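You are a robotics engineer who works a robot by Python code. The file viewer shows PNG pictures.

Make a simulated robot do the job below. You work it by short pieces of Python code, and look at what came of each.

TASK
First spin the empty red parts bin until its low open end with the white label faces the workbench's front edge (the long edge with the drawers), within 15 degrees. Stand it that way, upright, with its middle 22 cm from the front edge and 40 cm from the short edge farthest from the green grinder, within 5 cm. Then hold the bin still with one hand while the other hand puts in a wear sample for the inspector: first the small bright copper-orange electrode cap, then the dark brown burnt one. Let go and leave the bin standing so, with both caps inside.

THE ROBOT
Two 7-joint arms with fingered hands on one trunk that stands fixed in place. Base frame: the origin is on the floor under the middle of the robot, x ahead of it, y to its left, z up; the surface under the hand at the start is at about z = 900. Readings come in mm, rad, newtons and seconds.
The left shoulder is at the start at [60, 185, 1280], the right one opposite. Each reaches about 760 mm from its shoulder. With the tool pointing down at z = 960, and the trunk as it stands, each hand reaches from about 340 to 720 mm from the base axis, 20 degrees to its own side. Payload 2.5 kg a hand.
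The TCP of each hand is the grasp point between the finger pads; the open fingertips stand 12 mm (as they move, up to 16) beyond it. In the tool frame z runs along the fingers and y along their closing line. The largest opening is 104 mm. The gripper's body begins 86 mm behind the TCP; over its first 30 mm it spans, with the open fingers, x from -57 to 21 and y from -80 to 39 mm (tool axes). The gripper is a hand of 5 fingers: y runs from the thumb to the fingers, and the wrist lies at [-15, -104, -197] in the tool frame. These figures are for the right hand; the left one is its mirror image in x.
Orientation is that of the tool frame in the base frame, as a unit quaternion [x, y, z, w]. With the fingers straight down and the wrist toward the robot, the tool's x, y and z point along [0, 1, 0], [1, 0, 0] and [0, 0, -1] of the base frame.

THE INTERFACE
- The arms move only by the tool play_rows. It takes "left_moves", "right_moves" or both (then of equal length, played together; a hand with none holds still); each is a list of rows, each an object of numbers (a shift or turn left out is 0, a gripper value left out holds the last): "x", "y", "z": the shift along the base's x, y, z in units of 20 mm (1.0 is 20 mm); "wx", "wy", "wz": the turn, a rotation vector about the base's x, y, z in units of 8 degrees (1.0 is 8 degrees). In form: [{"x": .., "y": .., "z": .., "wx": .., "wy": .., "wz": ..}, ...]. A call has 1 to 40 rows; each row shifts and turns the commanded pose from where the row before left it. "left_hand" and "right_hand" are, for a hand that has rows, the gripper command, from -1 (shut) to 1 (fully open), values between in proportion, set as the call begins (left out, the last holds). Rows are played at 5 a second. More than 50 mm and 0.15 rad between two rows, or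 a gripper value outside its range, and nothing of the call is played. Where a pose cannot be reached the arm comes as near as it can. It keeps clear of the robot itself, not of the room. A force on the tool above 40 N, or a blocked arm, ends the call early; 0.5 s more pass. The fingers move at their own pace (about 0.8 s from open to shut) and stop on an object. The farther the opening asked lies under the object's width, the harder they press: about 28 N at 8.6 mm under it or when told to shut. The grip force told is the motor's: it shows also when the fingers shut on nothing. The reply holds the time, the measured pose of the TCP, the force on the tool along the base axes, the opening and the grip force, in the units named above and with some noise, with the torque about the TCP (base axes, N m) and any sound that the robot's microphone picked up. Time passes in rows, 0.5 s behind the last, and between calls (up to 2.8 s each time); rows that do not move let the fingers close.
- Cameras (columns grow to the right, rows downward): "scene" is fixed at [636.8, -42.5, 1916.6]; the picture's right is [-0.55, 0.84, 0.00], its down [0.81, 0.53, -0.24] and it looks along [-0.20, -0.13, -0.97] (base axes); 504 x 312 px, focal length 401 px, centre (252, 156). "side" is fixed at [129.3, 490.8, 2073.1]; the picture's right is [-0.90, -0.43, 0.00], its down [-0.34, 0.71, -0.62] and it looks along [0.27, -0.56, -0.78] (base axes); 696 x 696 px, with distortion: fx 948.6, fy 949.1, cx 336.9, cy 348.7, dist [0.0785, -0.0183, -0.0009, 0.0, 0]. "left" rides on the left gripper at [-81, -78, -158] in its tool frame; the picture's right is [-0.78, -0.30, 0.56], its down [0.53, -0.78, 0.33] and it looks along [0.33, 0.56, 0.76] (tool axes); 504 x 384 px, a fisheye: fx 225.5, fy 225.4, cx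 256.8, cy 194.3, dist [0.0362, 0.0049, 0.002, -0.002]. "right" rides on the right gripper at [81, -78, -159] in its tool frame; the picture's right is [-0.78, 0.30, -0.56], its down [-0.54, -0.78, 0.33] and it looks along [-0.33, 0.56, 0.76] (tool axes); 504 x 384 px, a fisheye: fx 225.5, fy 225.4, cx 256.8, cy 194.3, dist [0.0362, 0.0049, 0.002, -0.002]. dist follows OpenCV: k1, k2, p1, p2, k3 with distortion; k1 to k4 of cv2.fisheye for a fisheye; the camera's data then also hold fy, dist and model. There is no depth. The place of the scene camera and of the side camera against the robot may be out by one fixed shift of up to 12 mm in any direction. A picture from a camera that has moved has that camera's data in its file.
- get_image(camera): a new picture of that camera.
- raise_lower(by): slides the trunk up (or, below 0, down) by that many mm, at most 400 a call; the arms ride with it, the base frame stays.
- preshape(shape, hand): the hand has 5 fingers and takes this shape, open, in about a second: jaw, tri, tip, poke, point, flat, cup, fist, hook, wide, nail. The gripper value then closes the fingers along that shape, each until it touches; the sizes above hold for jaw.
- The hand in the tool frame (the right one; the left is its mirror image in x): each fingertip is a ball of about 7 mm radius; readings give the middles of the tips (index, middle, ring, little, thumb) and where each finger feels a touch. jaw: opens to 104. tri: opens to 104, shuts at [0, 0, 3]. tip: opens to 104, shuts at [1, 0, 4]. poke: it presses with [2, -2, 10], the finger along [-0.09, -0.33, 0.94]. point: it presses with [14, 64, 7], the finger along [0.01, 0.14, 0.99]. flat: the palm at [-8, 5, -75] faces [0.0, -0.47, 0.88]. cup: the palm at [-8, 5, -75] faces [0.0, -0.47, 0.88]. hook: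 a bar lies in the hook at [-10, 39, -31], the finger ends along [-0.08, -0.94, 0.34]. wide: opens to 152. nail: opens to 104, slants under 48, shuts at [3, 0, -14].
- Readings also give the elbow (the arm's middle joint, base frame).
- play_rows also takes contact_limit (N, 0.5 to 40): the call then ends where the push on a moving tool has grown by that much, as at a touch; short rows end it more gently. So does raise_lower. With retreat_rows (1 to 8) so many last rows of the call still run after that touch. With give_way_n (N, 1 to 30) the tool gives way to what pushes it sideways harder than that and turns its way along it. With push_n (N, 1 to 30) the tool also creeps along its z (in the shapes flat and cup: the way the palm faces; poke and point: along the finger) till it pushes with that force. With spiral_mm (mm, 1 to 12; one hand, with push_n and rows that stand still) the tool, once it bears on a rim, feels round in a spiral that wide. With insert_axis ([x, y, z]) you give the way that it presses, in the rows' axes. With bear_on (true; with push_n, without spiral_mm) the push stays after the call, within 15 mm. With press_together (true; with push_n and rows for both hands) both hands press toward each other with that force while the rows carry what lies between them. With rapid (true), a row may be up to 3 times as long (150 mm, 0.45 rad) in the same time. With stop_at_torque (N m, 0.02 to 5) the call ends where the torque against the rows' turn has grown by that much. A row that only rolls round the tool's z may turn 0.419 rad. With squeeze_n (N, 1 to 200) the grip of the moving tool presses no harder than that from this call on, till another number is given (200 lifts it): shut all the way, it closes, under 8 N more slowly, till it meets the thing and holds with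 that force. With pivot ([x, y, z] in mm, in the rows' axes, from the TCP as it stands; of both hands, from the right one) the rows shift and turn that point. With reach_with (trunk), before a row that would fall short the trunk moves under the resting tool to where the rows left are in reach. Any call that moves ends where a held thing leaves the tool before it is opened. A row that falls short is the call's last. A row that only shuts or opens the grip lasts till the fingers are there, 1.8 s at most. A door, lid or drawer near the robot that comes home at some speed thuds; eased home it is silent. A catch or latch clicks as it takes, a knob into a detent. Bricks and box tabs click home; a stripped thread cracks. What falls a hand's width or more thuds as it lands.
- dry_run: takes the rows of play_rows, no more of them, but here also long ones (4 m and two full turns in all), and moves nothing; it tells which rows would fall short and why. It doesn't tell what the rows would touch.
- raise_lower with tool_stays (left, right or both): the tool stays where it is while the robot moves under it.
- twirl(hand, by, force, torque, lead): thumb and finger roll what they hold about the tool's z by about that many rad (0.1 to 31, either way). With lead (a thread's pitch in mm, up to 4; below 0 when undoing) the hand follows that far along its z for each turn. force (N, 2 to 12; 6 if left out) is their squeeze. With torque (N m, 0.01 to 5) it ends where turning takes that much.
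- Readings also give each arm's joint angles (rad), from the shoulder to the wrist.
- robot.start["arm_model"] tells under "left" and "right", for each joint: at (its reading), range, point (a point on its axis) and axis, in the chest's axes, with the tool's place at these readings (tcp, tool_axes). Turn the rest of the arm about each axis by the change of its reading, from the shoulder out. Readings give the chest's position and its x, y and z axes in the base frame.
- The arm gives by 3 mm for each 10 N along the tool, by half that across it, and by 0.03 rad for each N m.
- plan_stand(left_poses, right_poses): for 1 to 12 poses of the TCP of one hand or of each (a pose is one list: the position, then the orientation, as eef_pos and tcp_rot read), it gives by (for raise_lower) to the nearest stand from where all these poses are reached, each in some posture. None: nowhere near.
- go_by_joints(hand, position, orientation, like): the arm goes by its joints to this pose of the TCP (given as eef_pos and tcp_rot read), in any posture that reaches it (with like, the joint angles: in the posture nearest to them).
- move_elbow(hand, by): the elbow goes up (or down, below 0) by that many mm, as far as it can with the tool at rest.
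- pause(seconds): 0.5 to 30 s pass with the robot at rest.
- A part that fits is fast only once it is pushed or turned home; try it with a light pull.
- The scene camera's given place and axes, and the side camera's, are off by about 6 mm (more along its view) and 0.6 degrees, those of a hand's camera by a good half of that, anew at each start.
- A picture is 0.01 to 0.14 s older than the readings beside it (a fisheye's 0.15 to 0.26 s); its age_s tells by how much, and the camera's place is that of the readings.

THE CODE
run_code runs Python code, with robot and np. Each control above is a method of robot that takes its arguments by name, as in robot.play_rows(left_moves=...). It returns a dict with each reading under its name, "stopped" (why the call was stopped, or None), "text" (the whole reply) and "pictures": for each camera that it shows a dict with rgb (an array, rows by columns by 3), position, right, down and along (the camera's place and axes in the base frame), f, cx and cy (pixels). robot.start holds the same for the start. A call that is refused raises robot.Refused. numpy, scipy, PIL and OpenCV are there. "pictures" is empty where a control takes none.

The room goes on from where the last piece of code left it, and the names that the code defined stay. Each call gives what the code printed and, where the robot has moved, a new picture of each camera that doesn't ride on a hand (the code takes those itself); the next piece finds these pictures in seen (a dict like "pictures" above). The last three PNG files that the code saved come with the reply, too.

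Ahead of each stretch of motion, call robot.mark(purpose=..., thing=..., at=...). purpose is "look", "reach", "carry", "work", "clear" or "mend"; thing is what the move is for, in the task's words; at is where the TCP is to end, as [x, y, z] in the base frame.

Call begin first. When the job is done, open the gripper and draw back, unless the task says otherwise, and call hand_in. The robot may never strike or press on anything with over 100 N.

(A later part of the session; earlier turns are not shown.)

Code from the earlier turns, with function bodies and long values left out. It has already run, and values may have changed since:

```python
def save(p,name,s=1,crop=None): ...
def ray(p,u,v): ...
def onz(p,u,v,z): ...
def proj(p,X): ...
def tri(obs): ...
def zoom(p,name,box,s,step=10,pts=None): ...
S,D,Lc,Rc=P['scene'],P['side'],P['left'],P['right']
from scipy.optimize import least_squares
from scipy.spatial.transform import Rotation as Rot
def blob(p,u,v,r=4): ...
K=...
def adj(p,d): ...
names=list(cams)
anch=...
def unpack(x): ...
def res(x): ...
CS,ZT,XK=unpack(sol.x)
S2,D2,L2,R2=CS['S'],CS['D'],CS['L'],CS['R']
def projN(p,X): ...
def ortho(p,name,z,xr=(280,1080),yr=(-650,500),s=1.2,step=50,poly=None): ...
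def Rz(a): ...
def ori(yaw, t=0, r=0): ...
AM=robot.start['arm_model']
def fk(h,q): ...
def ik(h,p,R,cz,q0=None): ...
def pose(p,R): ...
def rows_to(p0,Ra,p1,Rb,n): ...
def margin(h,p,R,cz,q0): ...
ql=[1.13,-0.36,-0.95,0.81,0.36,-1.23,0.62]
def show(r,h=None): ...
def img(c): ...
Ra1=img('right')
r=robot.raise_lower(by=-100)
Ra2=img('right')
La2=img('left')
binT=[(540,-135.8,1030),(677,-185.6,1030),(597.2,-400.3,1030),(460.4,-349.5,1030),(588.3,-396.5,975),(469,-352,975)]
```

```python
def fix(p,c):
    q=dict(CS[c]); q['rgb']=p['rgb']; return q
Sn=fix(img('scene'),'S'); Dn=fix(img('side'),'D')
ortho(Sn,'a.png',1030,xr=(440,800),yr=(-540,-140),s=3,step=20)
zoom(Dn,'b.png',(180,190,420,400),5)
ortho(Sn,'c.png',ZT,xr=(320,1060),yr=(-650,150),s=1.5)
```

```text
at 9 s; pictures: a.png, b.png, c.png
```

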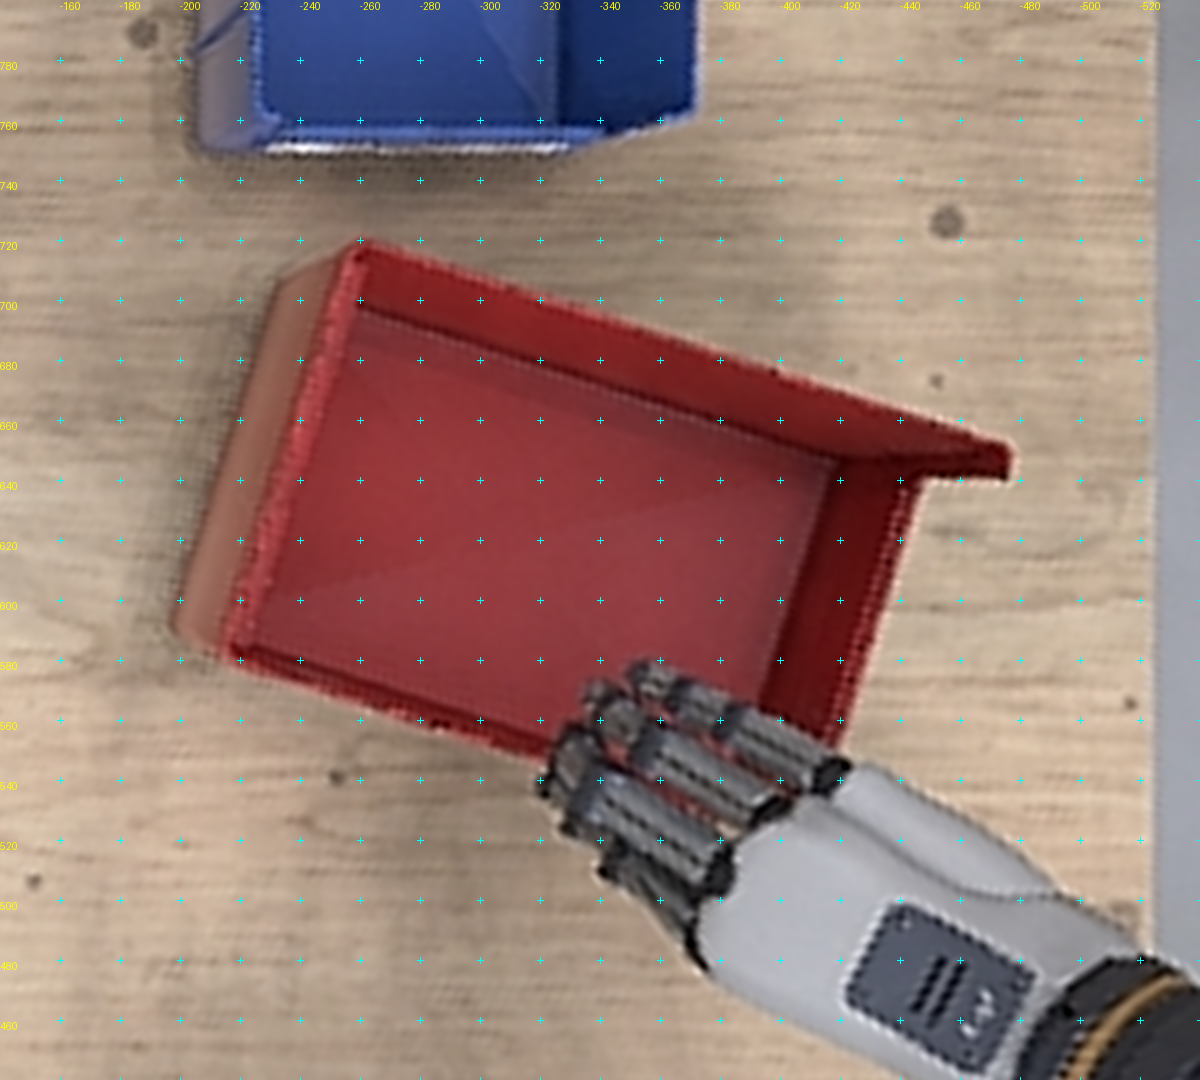

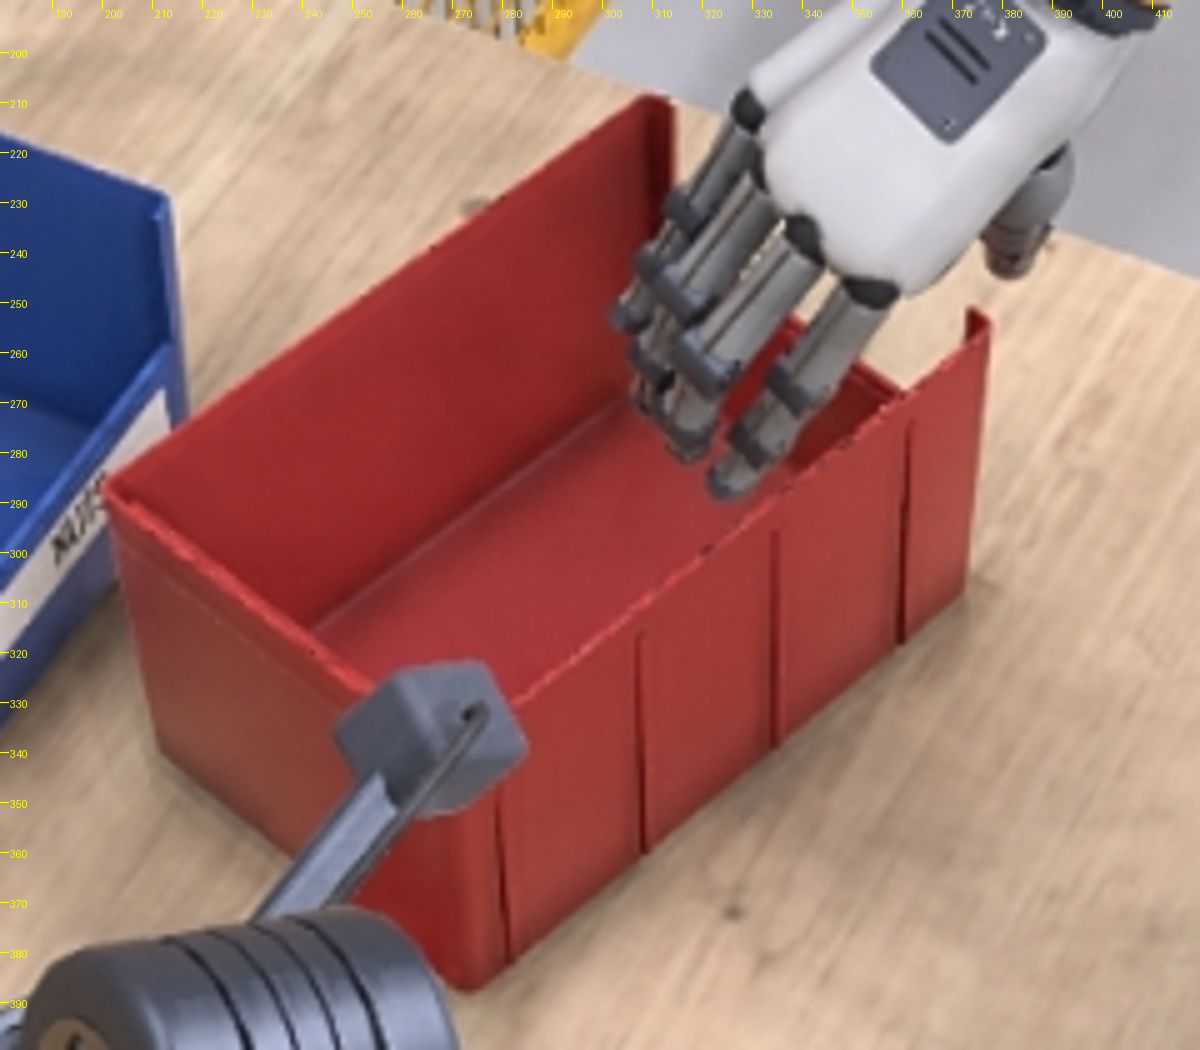

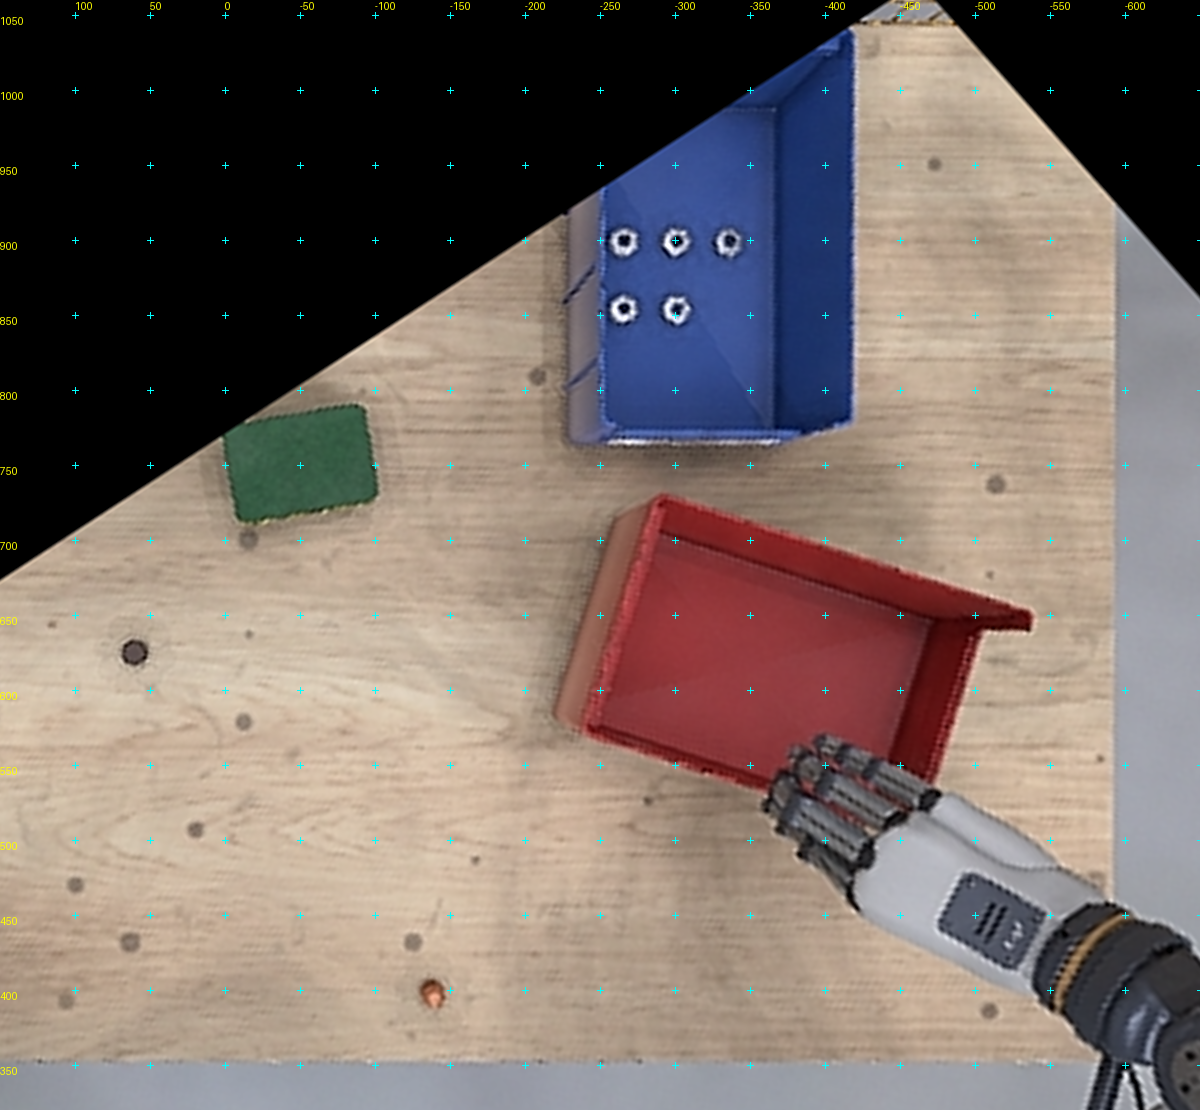

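```python
def adjc(p,d):
    B=np.array([p['right'],p['down'],p['along']]).T
    return adj(p,np.r_[B@d[:3],B@d[3:6]])
views=[('S',S),('D',D),('L',Lc),('R',Rc)]
OBS=[]
for j,k in enumerate(K):
    for c in k: OBS.append((names.index(c),j,np.array(k[c],float)))
def addview(c,p,d=None,tol=5,rad=5,skip=(14,15)):
    q=p if d is None else adjc(p,d); vi=len(views); views.append((c,p)); out=[]
    g=np.asarray(p['rgb']).astype(float)
    for j,xy in enumerate(XK):
        if j in skip: continue
        u,v=proj(q,[*xy,ZT])
        if not(12<u<492 and 12<v<372) or np.hypot(u-256.8,v-194.3)>262: continue
        try: b=blob(p,u,v,rad)
        except Exception: continue
        if not np.isfinite(b[0]) or np.hypot(b[0]-u,b[1]-v)>tol: continue
        u0,v0=int(round(b[0])),int(round(b[1])); w=g[v0-rad-1:v0+rad+2,u0-rad-1:u0+rad+2]
        ring=np.concatenate([w[0],w[-1],w[:,0],w[:,-1]]); m=ring.mean(0)
        if ring.mean(1).std()>9 or m[0]<150 or m[2]<110 or m[0]<m[2]+8 or m.mean()-g[v0,u0].mean()<14: continue
        OBS.append((vi,j,np.array(b))); out.append((j,np.round(np.array(b)-[u,v],1).tolist()))
    print(c,vi,out)
addview('R',Ra1); addview('R',Ra2,tol=6,rad=6); addview('L',La2)
def BA():
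    global CS,ZT,XK,MT,VC
    nv=len(views); nk=len(XK)
    def un(x):
        mt={c:x[6*i:6*i+6] for i,c in enumerate(names)}; e=x[28:28+6*nv].reshape(nv,6); vc=[]
        for i,(c,p) in enumerate(views):
            vc.append(adj(p,mt[c]+np.r_[x[24:27],0,0,0]) if c in'SD' else adjc(p,mt[c]+e[i]))
        return mt,vc,x[27],x[28+6*nv:].reshape(nk,2),e
    def rs(x):
        mt,vc,z,X,e=un(x); r=[]
        for vi,j,uv in OBS: r+=list((proj(vc[vi],[*X[j],z])-uv)/0.4)
        for c,Xa,uv in anch: r+=list((proj(vc[names.index(c)],Xa)-uv)/2.0)
        for c in names:
            s=(4,0.007) if c in 'SD' else (2.2,0.004); r+=list(mt[c][:3]/s[0])+list(mt[c][3:]/s[1])
        r+=list(x[24:27]/6)+list((e/np.array([.6]*3+[.0015]*3)).ravel())
        return np.array(r)
    s=least_squares(rs,np.r_[np.zeros(27),ZT,np.zeros(6*nv),XK.ravel()],loss='soft_l1',x_scale='jac',max_nfev=40)
    MT,VC,ZT,XK,e=un(s.x); CS={c:VC[i] for i,c in enumerate(names)}
    print('ZT',round(ZT,1),'cost',round(s.cost,1),'L',MT['L'].round(4),'R',MT['R'].round(4))
    print('big',[(vi,j,np.round(proj(VC[vi],[*XK[j],ZT])-uv,1).tolist()) for vi,j,uv in OBS if np.linalg.norm(proj(VC[vi],[*XK[j],ZT])-uv)>1.2])
BA(); print(XK[[0,1,14,15]].round(1))
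Sn=fix(Sn,'S'); Dn=fix(Dn,'D'); Rn=VC[5]; Ln=VC[6]
print('near closed',tri([(Sn,*proj(S2,[580,-214,1030])),(Rn,261,114)]))
print('far closed',tri([(Sn,*proj(S2,[721,-259,1030])),(Dn,200,287),(Ln,424,72.5)]))
print('far open',tri([(Sn,*proj(S2,[652,-479,1030])),(Dn,310,208),(Rn,282.5,312.5)]))
print('near open',tri([(Dn,378,253),(Rn,193,276)]))
print('orange',tri([(CS['S'],270.8,151.2),(CS['D'],361.8,474.6),(CS['R'],104.8,225),(CS['L'],467.3,255.1),(Rn,135.2,68.2)]))
print('brown',tri([(CS['S'],289.7,271.7),(CS['D'],148,525.5),(CS['R'],98.7,120.4),(CS['L'],348.4,217.4),(Rn,247.5,67.8)]))
zoom(Rn,'a.png',(190,100,320,200),9); zoom(Ln,'b.png',(410,45,504,170),9)
```

```text
R 4 [(0, [-2.2, -0.5]), (3, [-2.0, -0.7]), (6, [-1.7, -0.7]), (7, [-1.7, -0.7]), (8, [-3.4, -2.0]), (9, [-4.4, -2.1]), (11, [-4.4, -0.9]), (13, [-4.5, -0.8])]
R 5 [(0, [-3.3, 2.8]), (1, [-3.8, 2.5]), (2, [-3.3, 1.9]), (3, [-3.0, 2.2]), (6, [-2.8, 2.3]), (7, [-2.7, 2.1]), (8, [-3.6, -0.7]), (10, [-5.0, 1.3]), (13, [-5.3, 1.1])]
L 6 [(0, [-0.3, 0.9]), (1, [-0.1, 0.9]), (2, [-0.2, 0.9]), (3, [-0.2, 0.9]), (4, [0.0, 0.9]), (6, [-0.1, 0.7]), (7, [-0.2, 0.8])]
ZT 901.7 cost 20.1 L [ 1.4177e+00  1.4400e-01  7.4530e-01 -2.0000e-04 -8.0000e-04 -3.0000e-04] R [ 3.6051e+00  4.9040e-01 -1.3270e+00 -1.7000e-03  1.9000e-03 -4.0000e-03]
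big []
[[ 431.  -125.9]
 [ 486.2 -168. ]
 [ 350.7 -594.4]
 [1041.9 -595.3]]
near closed (array([ 571.6, -206.9, 1031.8]), [11.3, 11.3])
far closed (array([ 725.8, -264.8, 1004.3]), [2.4, 9.2, 9.8])
far open (array([ 648.3, -470.8, 1027.6]), [10.2, 5.6, 15.1])
near open (array([ 497.7, -415.4, 1043.5]), [8.9, 8.9])
orange (array([ 398.4, -138.3,  910.8]), [0.3, 0.4, 0.9, 0.1, 0.7])
brown (array([625.6,  58.8, 910.9]), [0.9, 1.0, 0.2, 1.5, 0.7])
at 9 s; pictures: a.png, b.png
```

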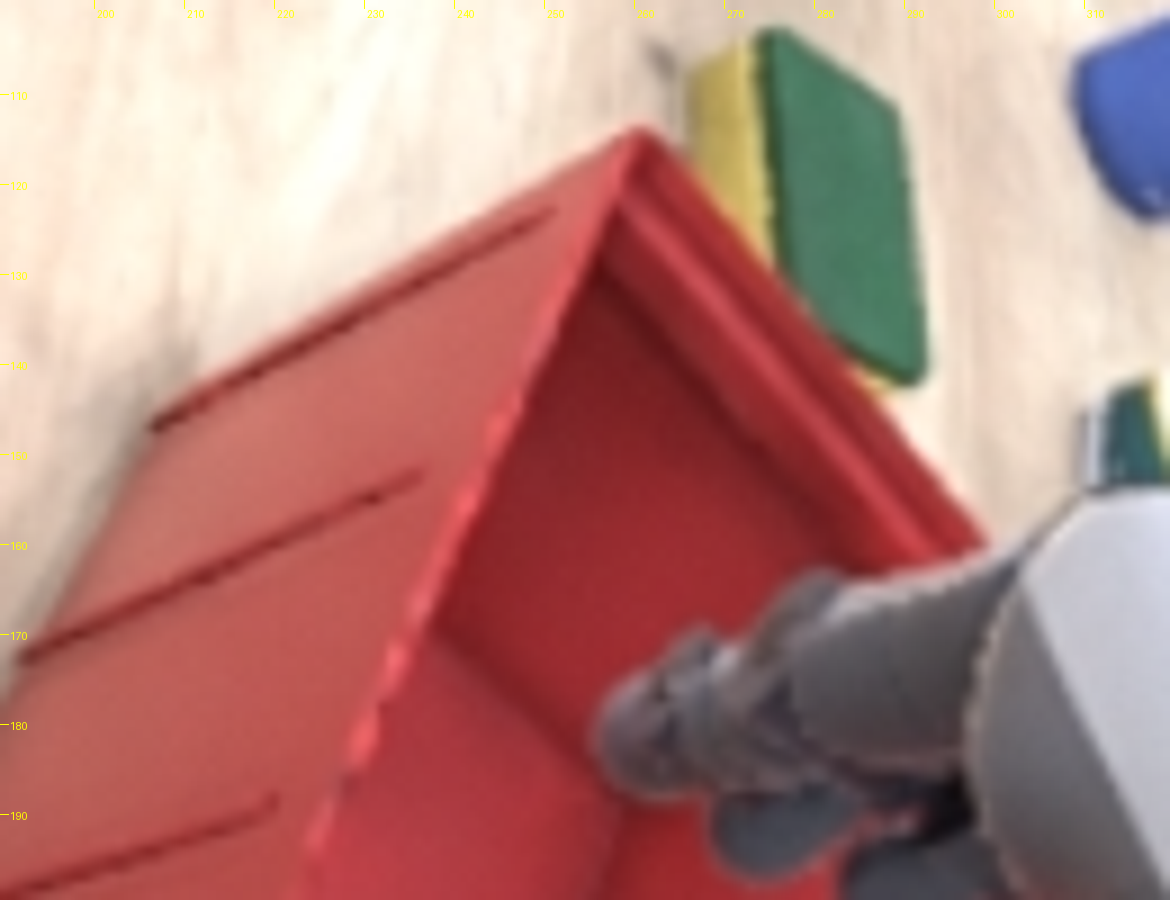

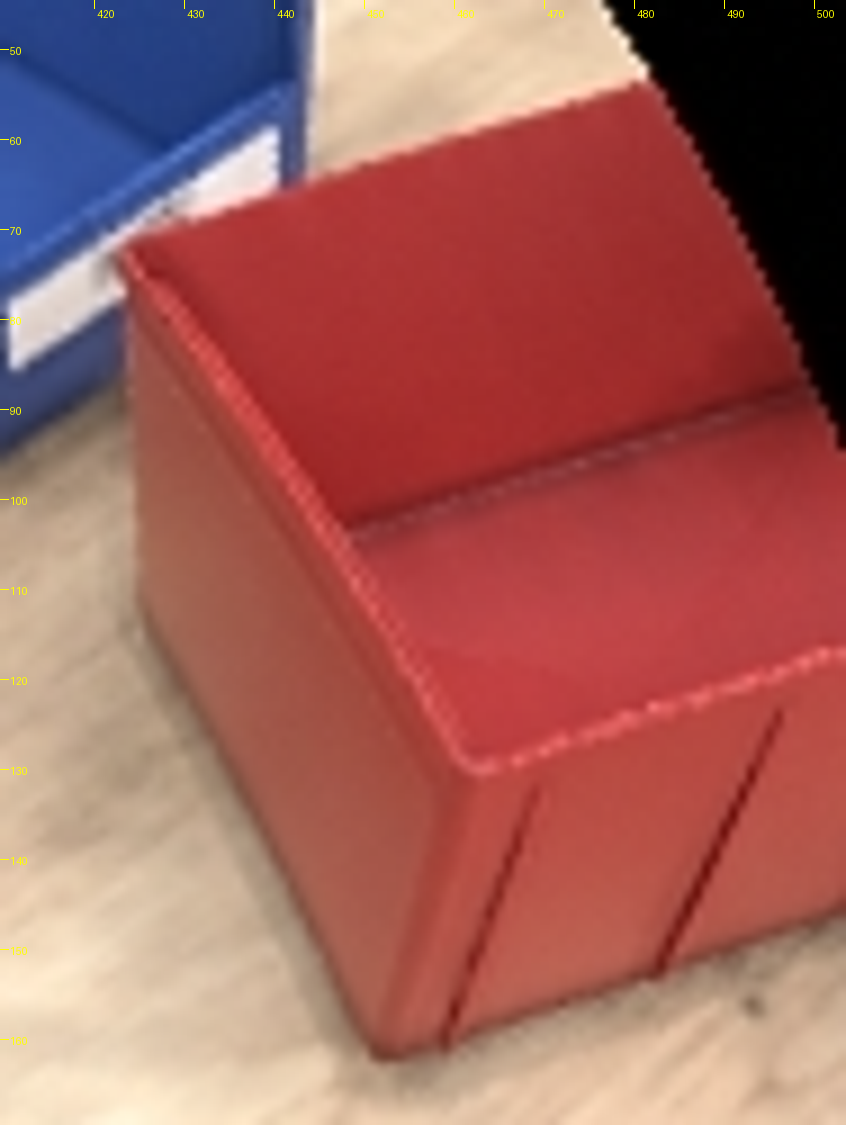

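```python
def cam(c):
    p=img({'S':'scene','D':'side','L':'left','R':'right'}[c])
    return fix(p,c) if c in 'SD' else adjc(p,MT[c])
Sm,Dm,Rm_,Lm=cam('S'),cam('D'),cam('R'),cam('L')
def redmask(p):
    a=np.asarray(p['rgb']).astype(float); return (a[...,0]>1.7*a[...,1])&(a[...,0]>70)
for a,b in((Sn,Sm),(Dn,Dm),(Rn,Rm_),(Ln,Lm)):
    print([np.round(np.mean(np.nonzero(redmask(q)),1),1) for q in(a,b)])
BL,BW,BH=229,146,124
def binpts(c,yaw,z):
    # yaw: heading of the closed end
    return [np.r_[np.array(c[:2])+Rz(yaw).apply([a*BL/2,b*BW/2,0])[:2],z] for a,b in((1,1),(1,-1),(-1,-1),(-1,1))]
ortho(Sm,'a.png',ZT+BH,xr=(440,800),yr=(-540,-140),s=3,step=20,poly=[binpts((616,-349),72.5,0)])
pts=binpts((616,-349),72.5,ZT+BH)+binpts((616,-349),72.5,ZT)
zoom(Rm_,'b.png',(130,90,330,340),5,pts=pts); zoom(Dm,'c.png',(180,190,420,400),4,pts=pts)
```

```text
[array([178. , 147.2]), array([178. , 147.2])]
[array([300.3, 285.5]), array([300.3, 285.5])]
[array([213.3, 229. ]), array([213. , 228.9])]
[array([106.6, 465. ]), array([106.7, 464.4])]
at 9 s; pictures: a.png, b.png, c.png
```

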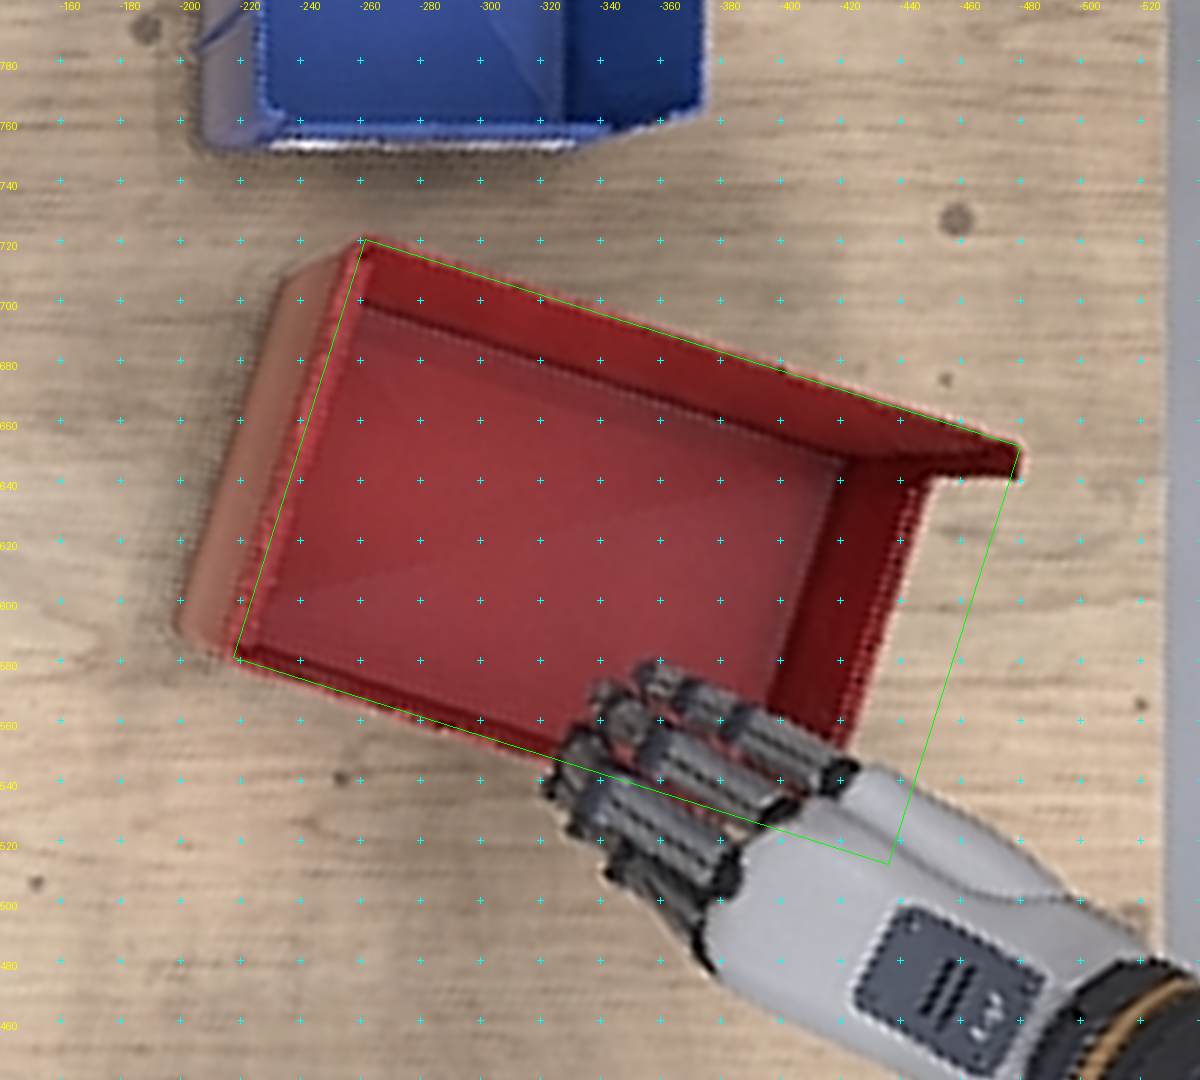

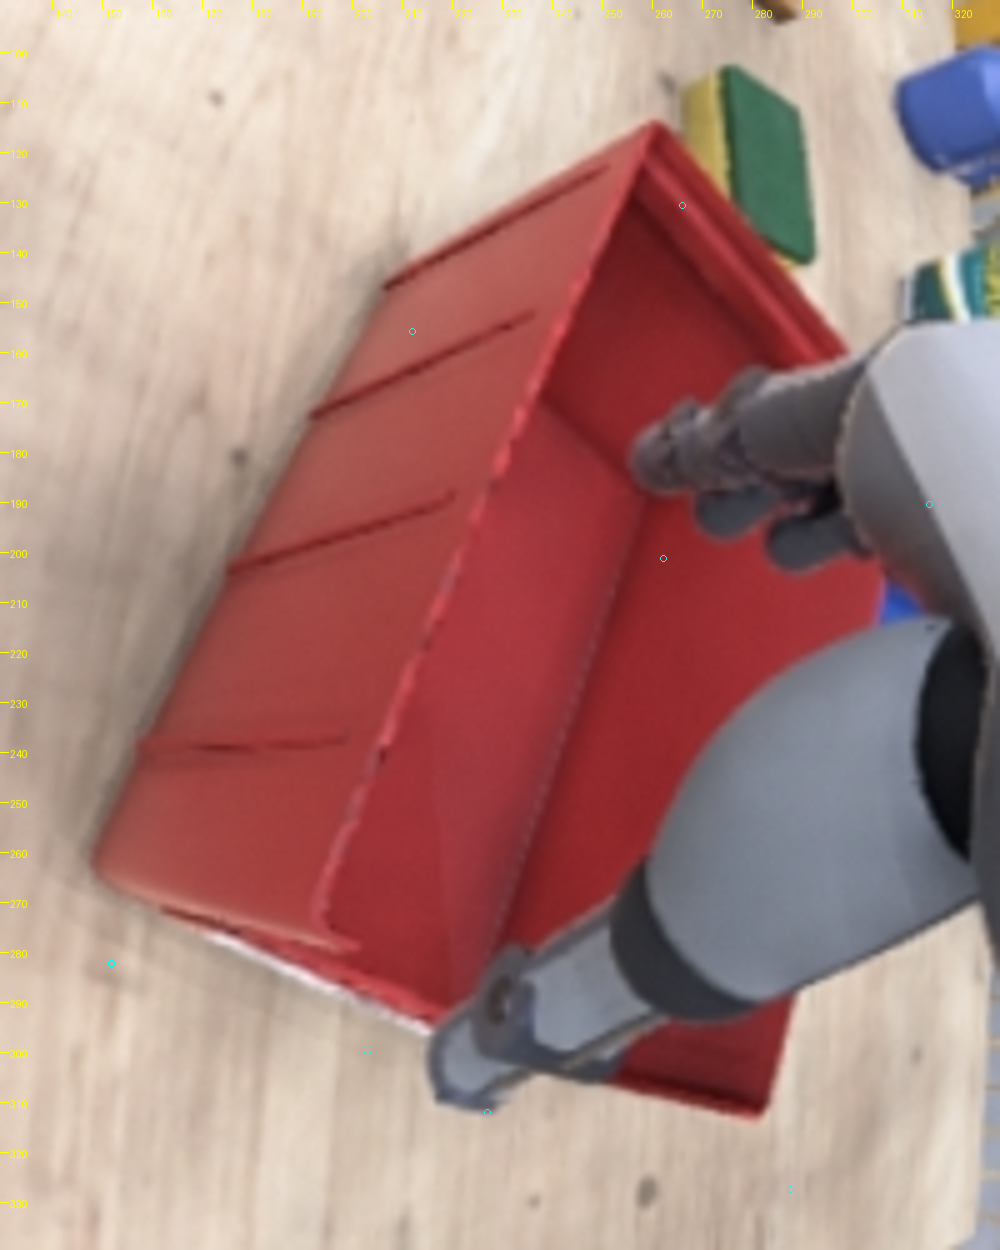

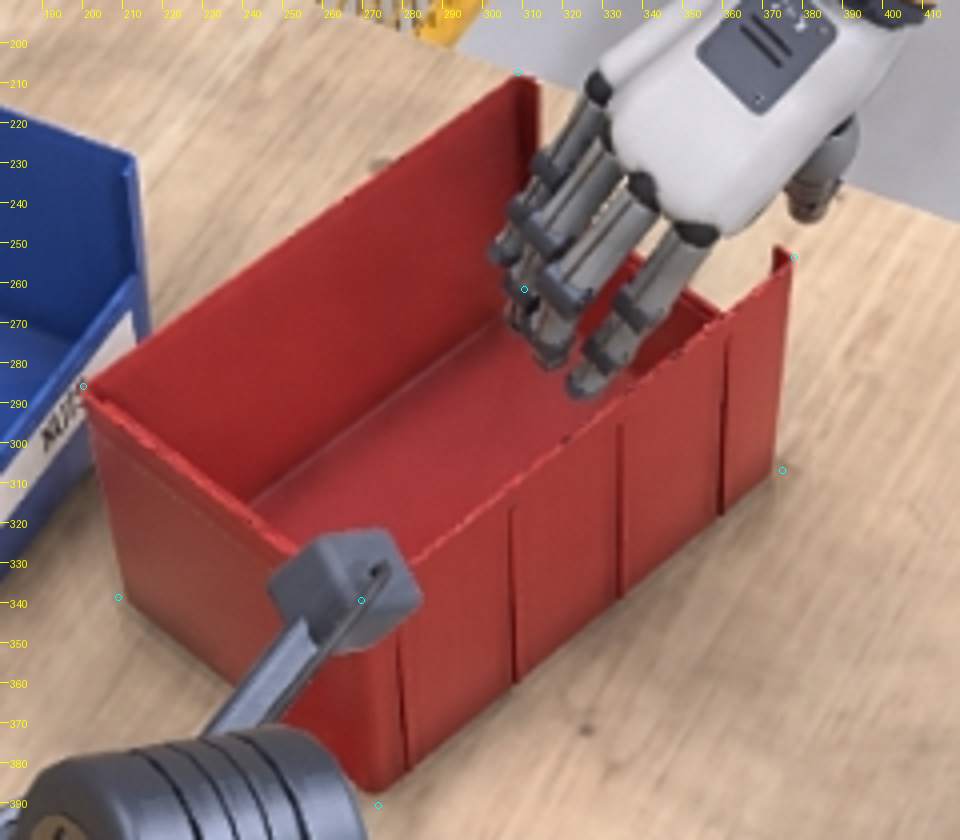

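```python
from scipy.interpolate import PchipInterpolator, CubicSpline
ST=r
def cur(h): return np.array(ST[h+'_eef_pos'],float),Rot.from_quat(ST[h+'_tcp_rot'])
def path(start,wps,v=36,w=0.12,n=None,ease=True):
    ps=np.array([start[0]]+[a[0] for a in wps],float); Rs=[start[1]]+[a[1] for a in wps]
    mid=Rs[len(Rs)//2]; rv=np.array([(q*mid.inv()).as_rotvec() for q in Rs])
    d=[max(np.linalg.norm(ps[i+1]-ps[i])/v,(Rs[i+1]*Rs[i].inv()).magnitude()/w,1e-3) for i in range(len(wps))]
    s=np.r_[0,np.cumsum(d)]; fp=PchipInterpolator(s,ps); fr=PchipInterpolator(s,rv)
    if n is None: n=int(np.ceil(s[-1]*(1.0)+ (2.5 if ease else 0)))
    wt=np.ones(n)
    if ease and n>=4: wt[[0,-1]]=.3; wt[[1,-2]]=.7
    u=np.r_[0,np.cumsum(wt)]/wt.sum()*s[-1]
    return [(fp(x),Rot.from_rotvec(fr(x))*mid) for x in u]
def torows(ps):
    out=[]
    for (a,Ra),(b,Rb) in zip(ps[:-1],ps[1:]):
        d=(b-a)/20; w=np.degrees((Rb*Ra.inv()).as_rotvec())/8
        assert np.linalg.norm(d)<2.49 and np.linalg.norm(w)<1.07,(d,w)
        out.append(dict(x=float(d[0]),y=float(d[1]),z=float(d[2]),wx=float(w[0]),wy=float(w[1]),wz=float(w[2])))
    return out
def play(**k):
    global ST
    ST=robot.play_rows(**k); return ST
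def gv(mm): return float(np.clip(mm/104*2-1,-1,1))
def wallgrip(c,yaw,z,u=10):
    return np.r_[np.array(c)+Rz(yaw).apply([BL/2-2,u,0])[:2],z]
g0=wallgrip((616,-349),72.5,1062); print(g0)
ps=path(cur('right'),[(g0,ori(72.5,28,10))])
rows=torows(ps)
# whole plan as a dry run
g1=wallgrip((616,-349),72.5,998)
spin=[(wallgrip(np.array([616,-349])+(np.array([571,-195])-[616,-349])*f+np.array([-22,0])*np.sin(np.pi*f),72.5*(1-f),998),ori(72.5*(1-f),28,10)) for f in(.25,.5,.75,1)]
ps2=path(ps[-1],[(g1,ori(72.5,28,10))],v=50)+path((g1,ori(72.5,28,10)),spin,v=50)[1:]
print(len(rows),robot.dry_run(right_moves=rows+torows(ps2))['text'])
```

```text
[ 640.29223294 -238.69978505 1062.        ]
8 every row is in reach
right fingertips at the last pose, as now bent (base frame): [[741.0, -175.0, 1001.0], [742.0, -191.0, 1008.0], [741.0, -204.0, 1020.0], [736.0, -208.0, 1043.0], [626.0, -190.0, 986.0]]
at 9 s; pictures: scene, side
```

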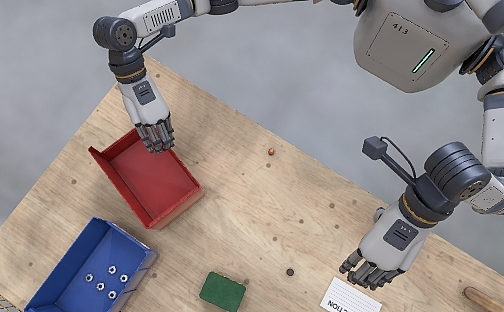

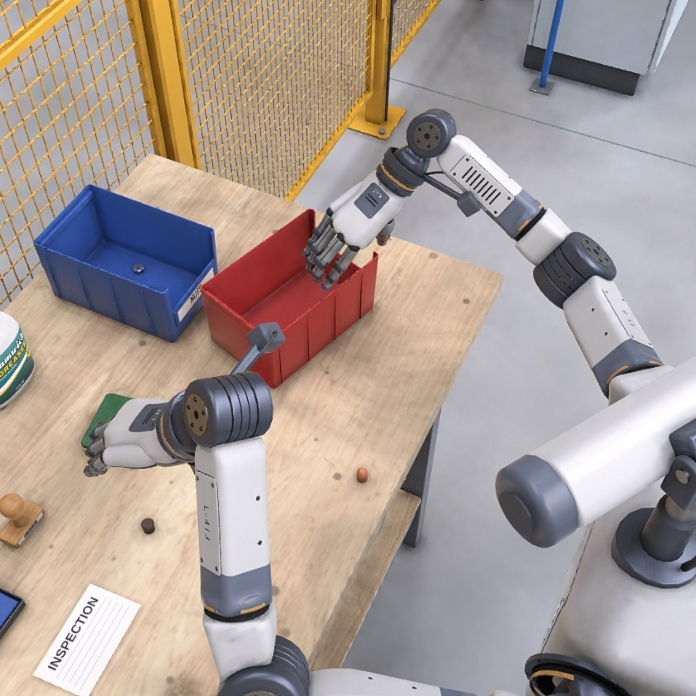

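```python
robot.mark(purpose='reach',thing='red parts bin',at=[640,-239,998])
show(play(right_moves=rows,right_hand=gv(66)),'right')
Sm,Dm,Rm_,Lm=cam('S'),cam('D'),cam('R'),cam('L')
ortho(Sm,'a.png',ZT+BH,xr=(440,800),yr=(-540,-140),s=3,step=20,poly=[binpts((616,-349),72.5,0)])
pts=binpts((616,-349),72.5,ZT+BH)+binpts((616,-349),72.5,ZT)
zoom(Rm_,'b.png',(60,90,380,384),4,pts=pts); zoom(Dm,'c.png',(180,170,420,400),4,pts=pts)
```

```text
stopped: None
  time_s 11.5
  right_eef_pos [640.5, -239.1, 1061.8]
  right_tcp_rot [0.126, 0.958, 0.049, 0.252]
  right_ft_force [0.6, 0.2, 0.4]
  right_torque [0.02, 0.01, 0.02]
  right_width 65.7
  right_grasp_force 0.0
  right_shape jaw
  right_fingertips [[5.9, 39.9, 3.9], [-11.4, 39.9, 3.7], [-26.7, 40.6, 0.0], [-42.8, 43.9, -12.3], [-0.6, -40.9, 3.0]]
  right_joint angles [1.354, 0.62, -0.719, 0.813, 1.595, -1.295, -1.461]
  right_elbow [286.3, -331.8, 1144.4]
  right joints allow a turn about the tool's z of [3.316, -0.175]
  trunk travel left (down, up) [-569.0, 371.0]
  chest position [-0.6, 0.2, 1176.7]
at 11 s; pictures: scene, side, a.png, b.png, c.png
```

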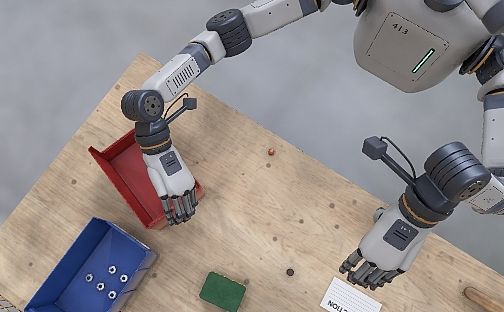

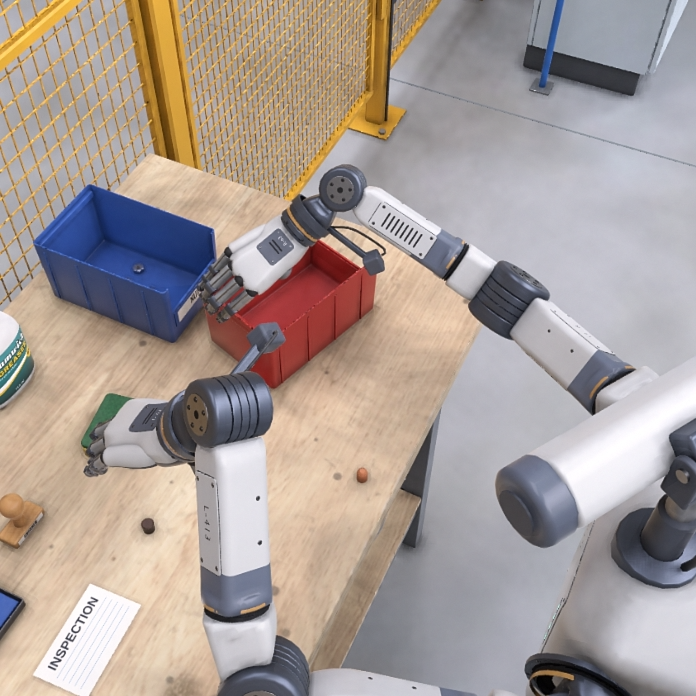

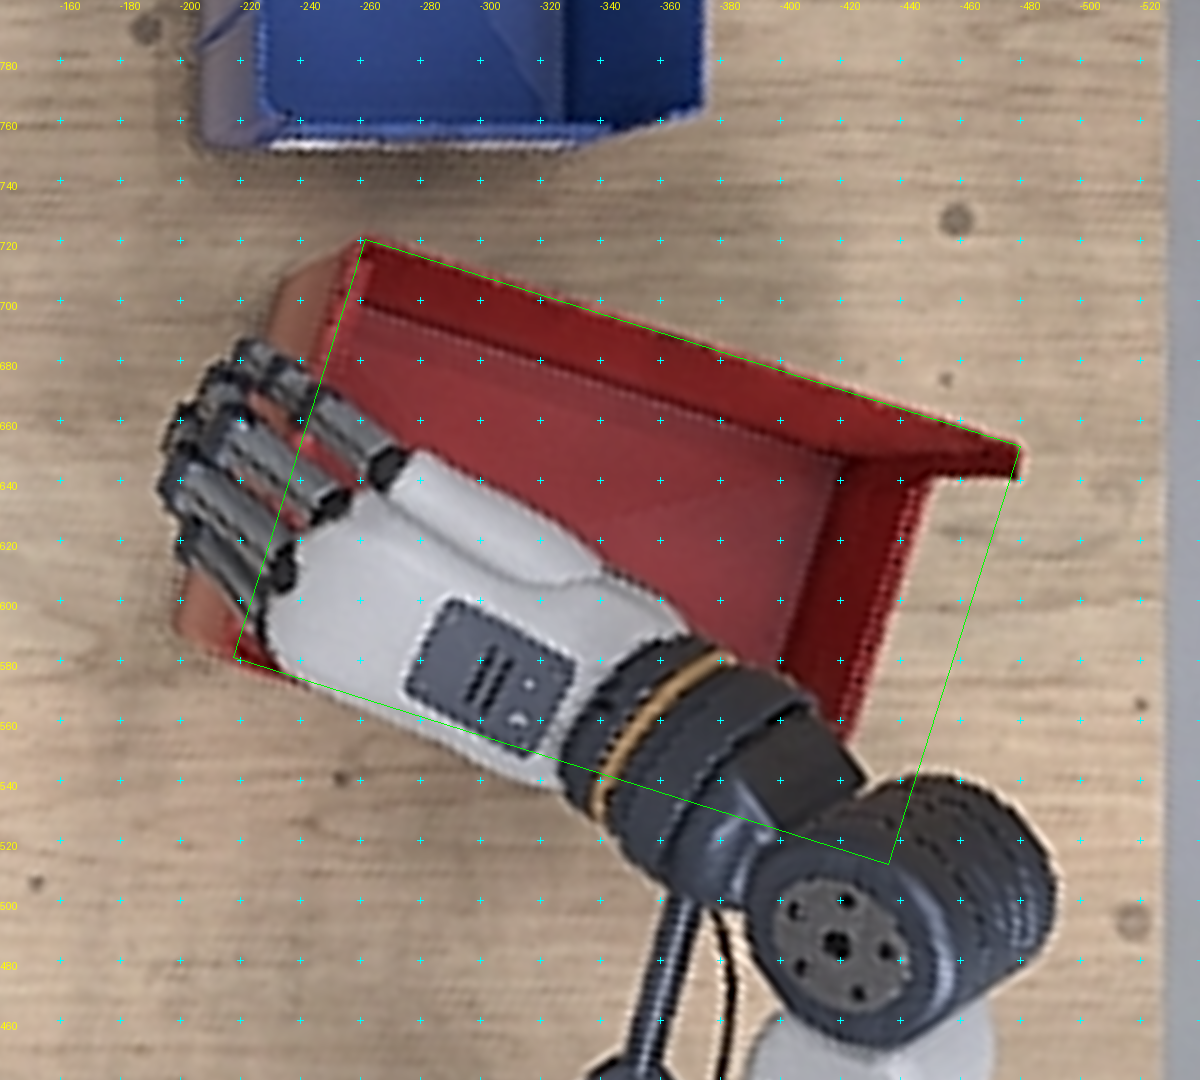

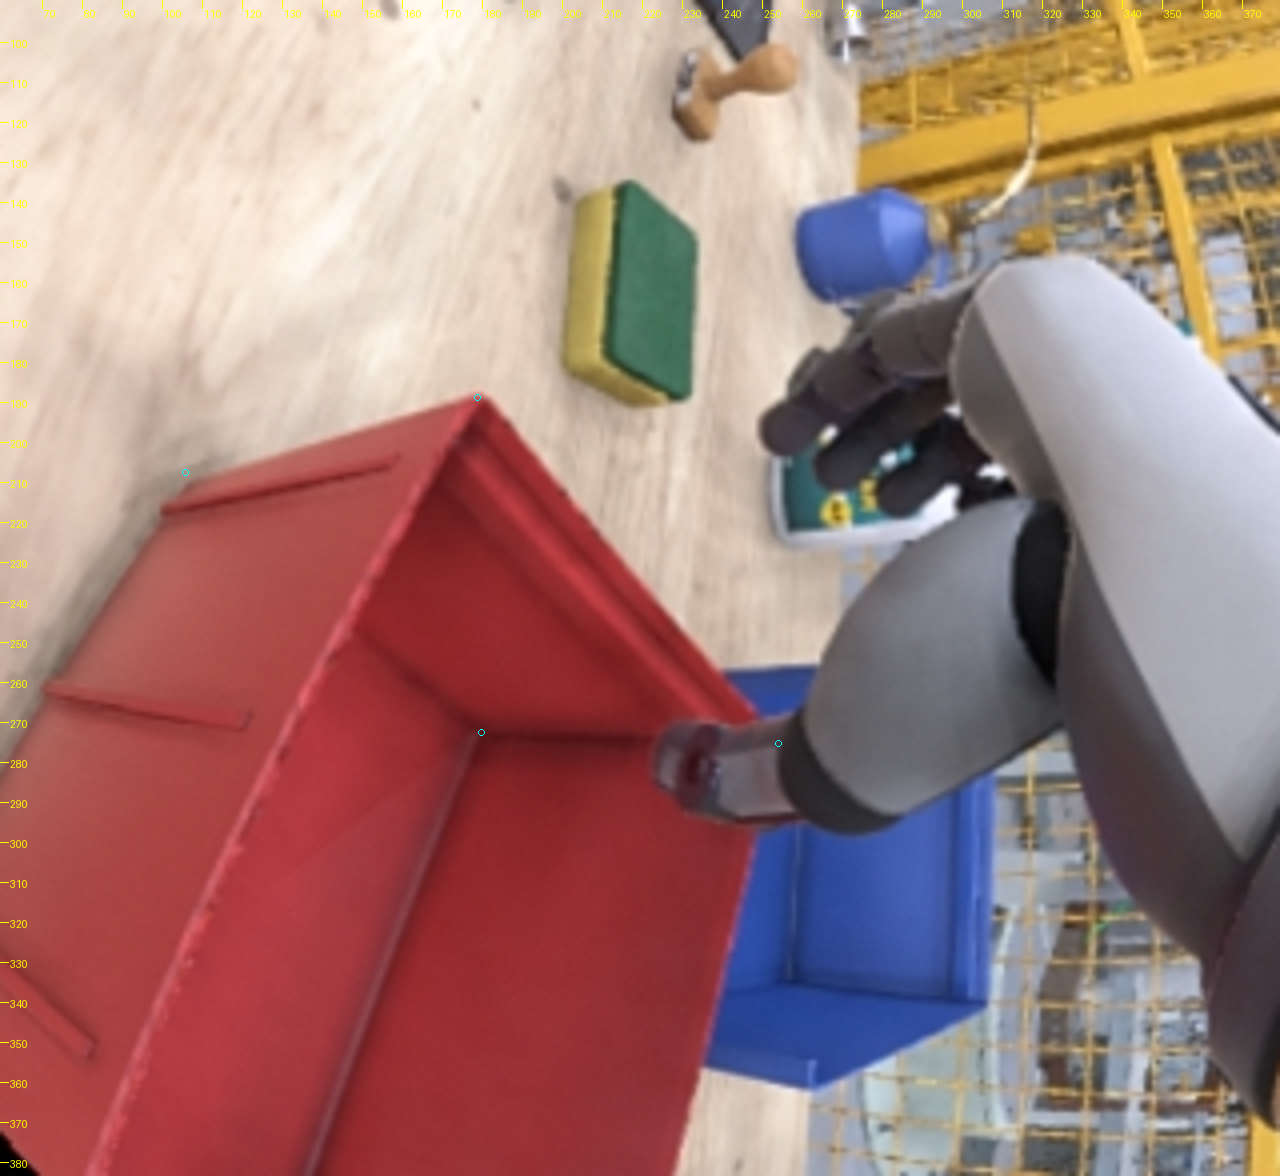

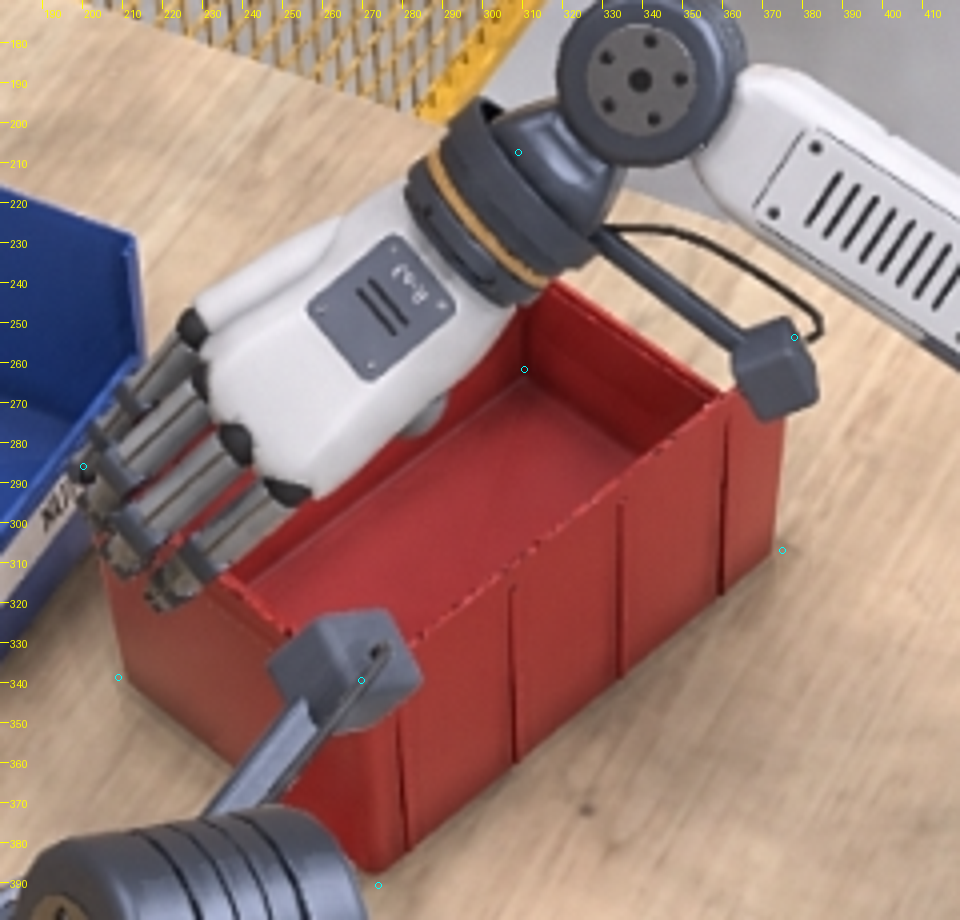

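```python
ps=path(cur('right'),[(g1,ori(72.5,28,10))],v=20)
show(play(right_moves=torows(ps)),'right')
if ST['stopped'] is None:
    r=play(right_moves=[{}]*4,right_hand=-1); print(r['text'])
Rm_=cam('R'); zoom(Rm_,'b.png',(60,90,380,384),3,pts=pts)
```

```text
stopped: None
  time_s 13.0
  right_eef_pos [639.8, -237.9, 996.6]
  right_tcp_rot [0.126, 0.959, 0.047, 0.249]
  right_ft_force [0.3, 0.2, 0.1]
  right_torque [0.0, 0.0, -0.01]
  right_width 65.7
  right_grasp_force 0.2
  right_shape jaw
  right_fingertips [[5.9, 39.9, 3.9], [-11.4, 39.9, 3.7], [-26.7, 40.6, 0.0], [-42.8, 43.9, -12.3], [-0.6, -40.9, 3.0]]
  right_joint angles [1.206, 0.62, -0.695, 0.84, 1.597, -1.204, -1.529]
  right_elbow [277.5, -329.1, 1110.7]
  right joints allow a turn about the tool's z of [3.491, -0.349]
  trunk travel left (down, up) [-569.0, 371.0]
  chest position [-0.5, 0.3, 1176.7]
time_s: 16.4
left_eef_pos: [520.2, 109.8, 1209.3]
left_tcp_rot: [0.707, 0.707, 0.0, 0.0]
left_ft_force: [-0.2, -0.1, -0.8]
left_mean force: [-0.07, -0.12, 0.16]
left_torque: [-0.02, 0.03, -0.01]
left_width: 103.4
left_grasp_force: 0.1
left_shape: jaw
left_fingertips: [[-5.8, 58.2, 2.6], [10.8, 59.0, 4.2], [28.5, 61.0, 0.3], [42.7, 56.7, -19.0], [-0.3, -58.6, 1.6]]
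left_joint angles: [1.663, 0.363, -0.768, 1.419, 0.915, -1.984, 0.696]
left_elbow: [315.5, 269.0, 1214.8]
right_eef_pos: [640.2, -236.9, 998.2]
right_tcp_rot: [0.122, 0.959, 0.045, 0.25]
right_ft_force: [1.4, 0.3, 1.2]
right_mean force: [0.26, 0.09, 0.34]
right_torque: [-0.16, -0.1, 0.15]
right_width: 0.2
right_grasp_force: 28.3
right_shape: jaw
right_fingertips: [[7.3, 2.8, 4.5], [-9.3, 4.6, 3.4], [-26.9, 4.8, 1.4], [-43.0, 4.1, -12.7], [0.2, -8.4, 2.6]]
right_touch: [[7.4, 0.0, 2.8], [-9.7, 0.2, 3.3], [-28.0, 0.7, -0.2], [-40.9, 2.6, -8.8], [-0.2, -3.3, 3.7]]
right_joint angles: [1.21, 0.62, -0.696, 0.838, 1.597, -1.206, -1.534]
right_elbow: [276.1, -330.7, 1110.3]
right joints allow a turn about the tool's z of: [3.491, -0.349]
trunk travel left (down, up): [-569.0, 371.0]
chest position: [-0.6, 0.3, 1176.7]
chest axes: [[1.0, 0.0, 0.0], [0.0, 1.0, -0.0001], [0.0, 0.0001, 1.0]]
at 16 s; pictures: scene, side, b.png
```

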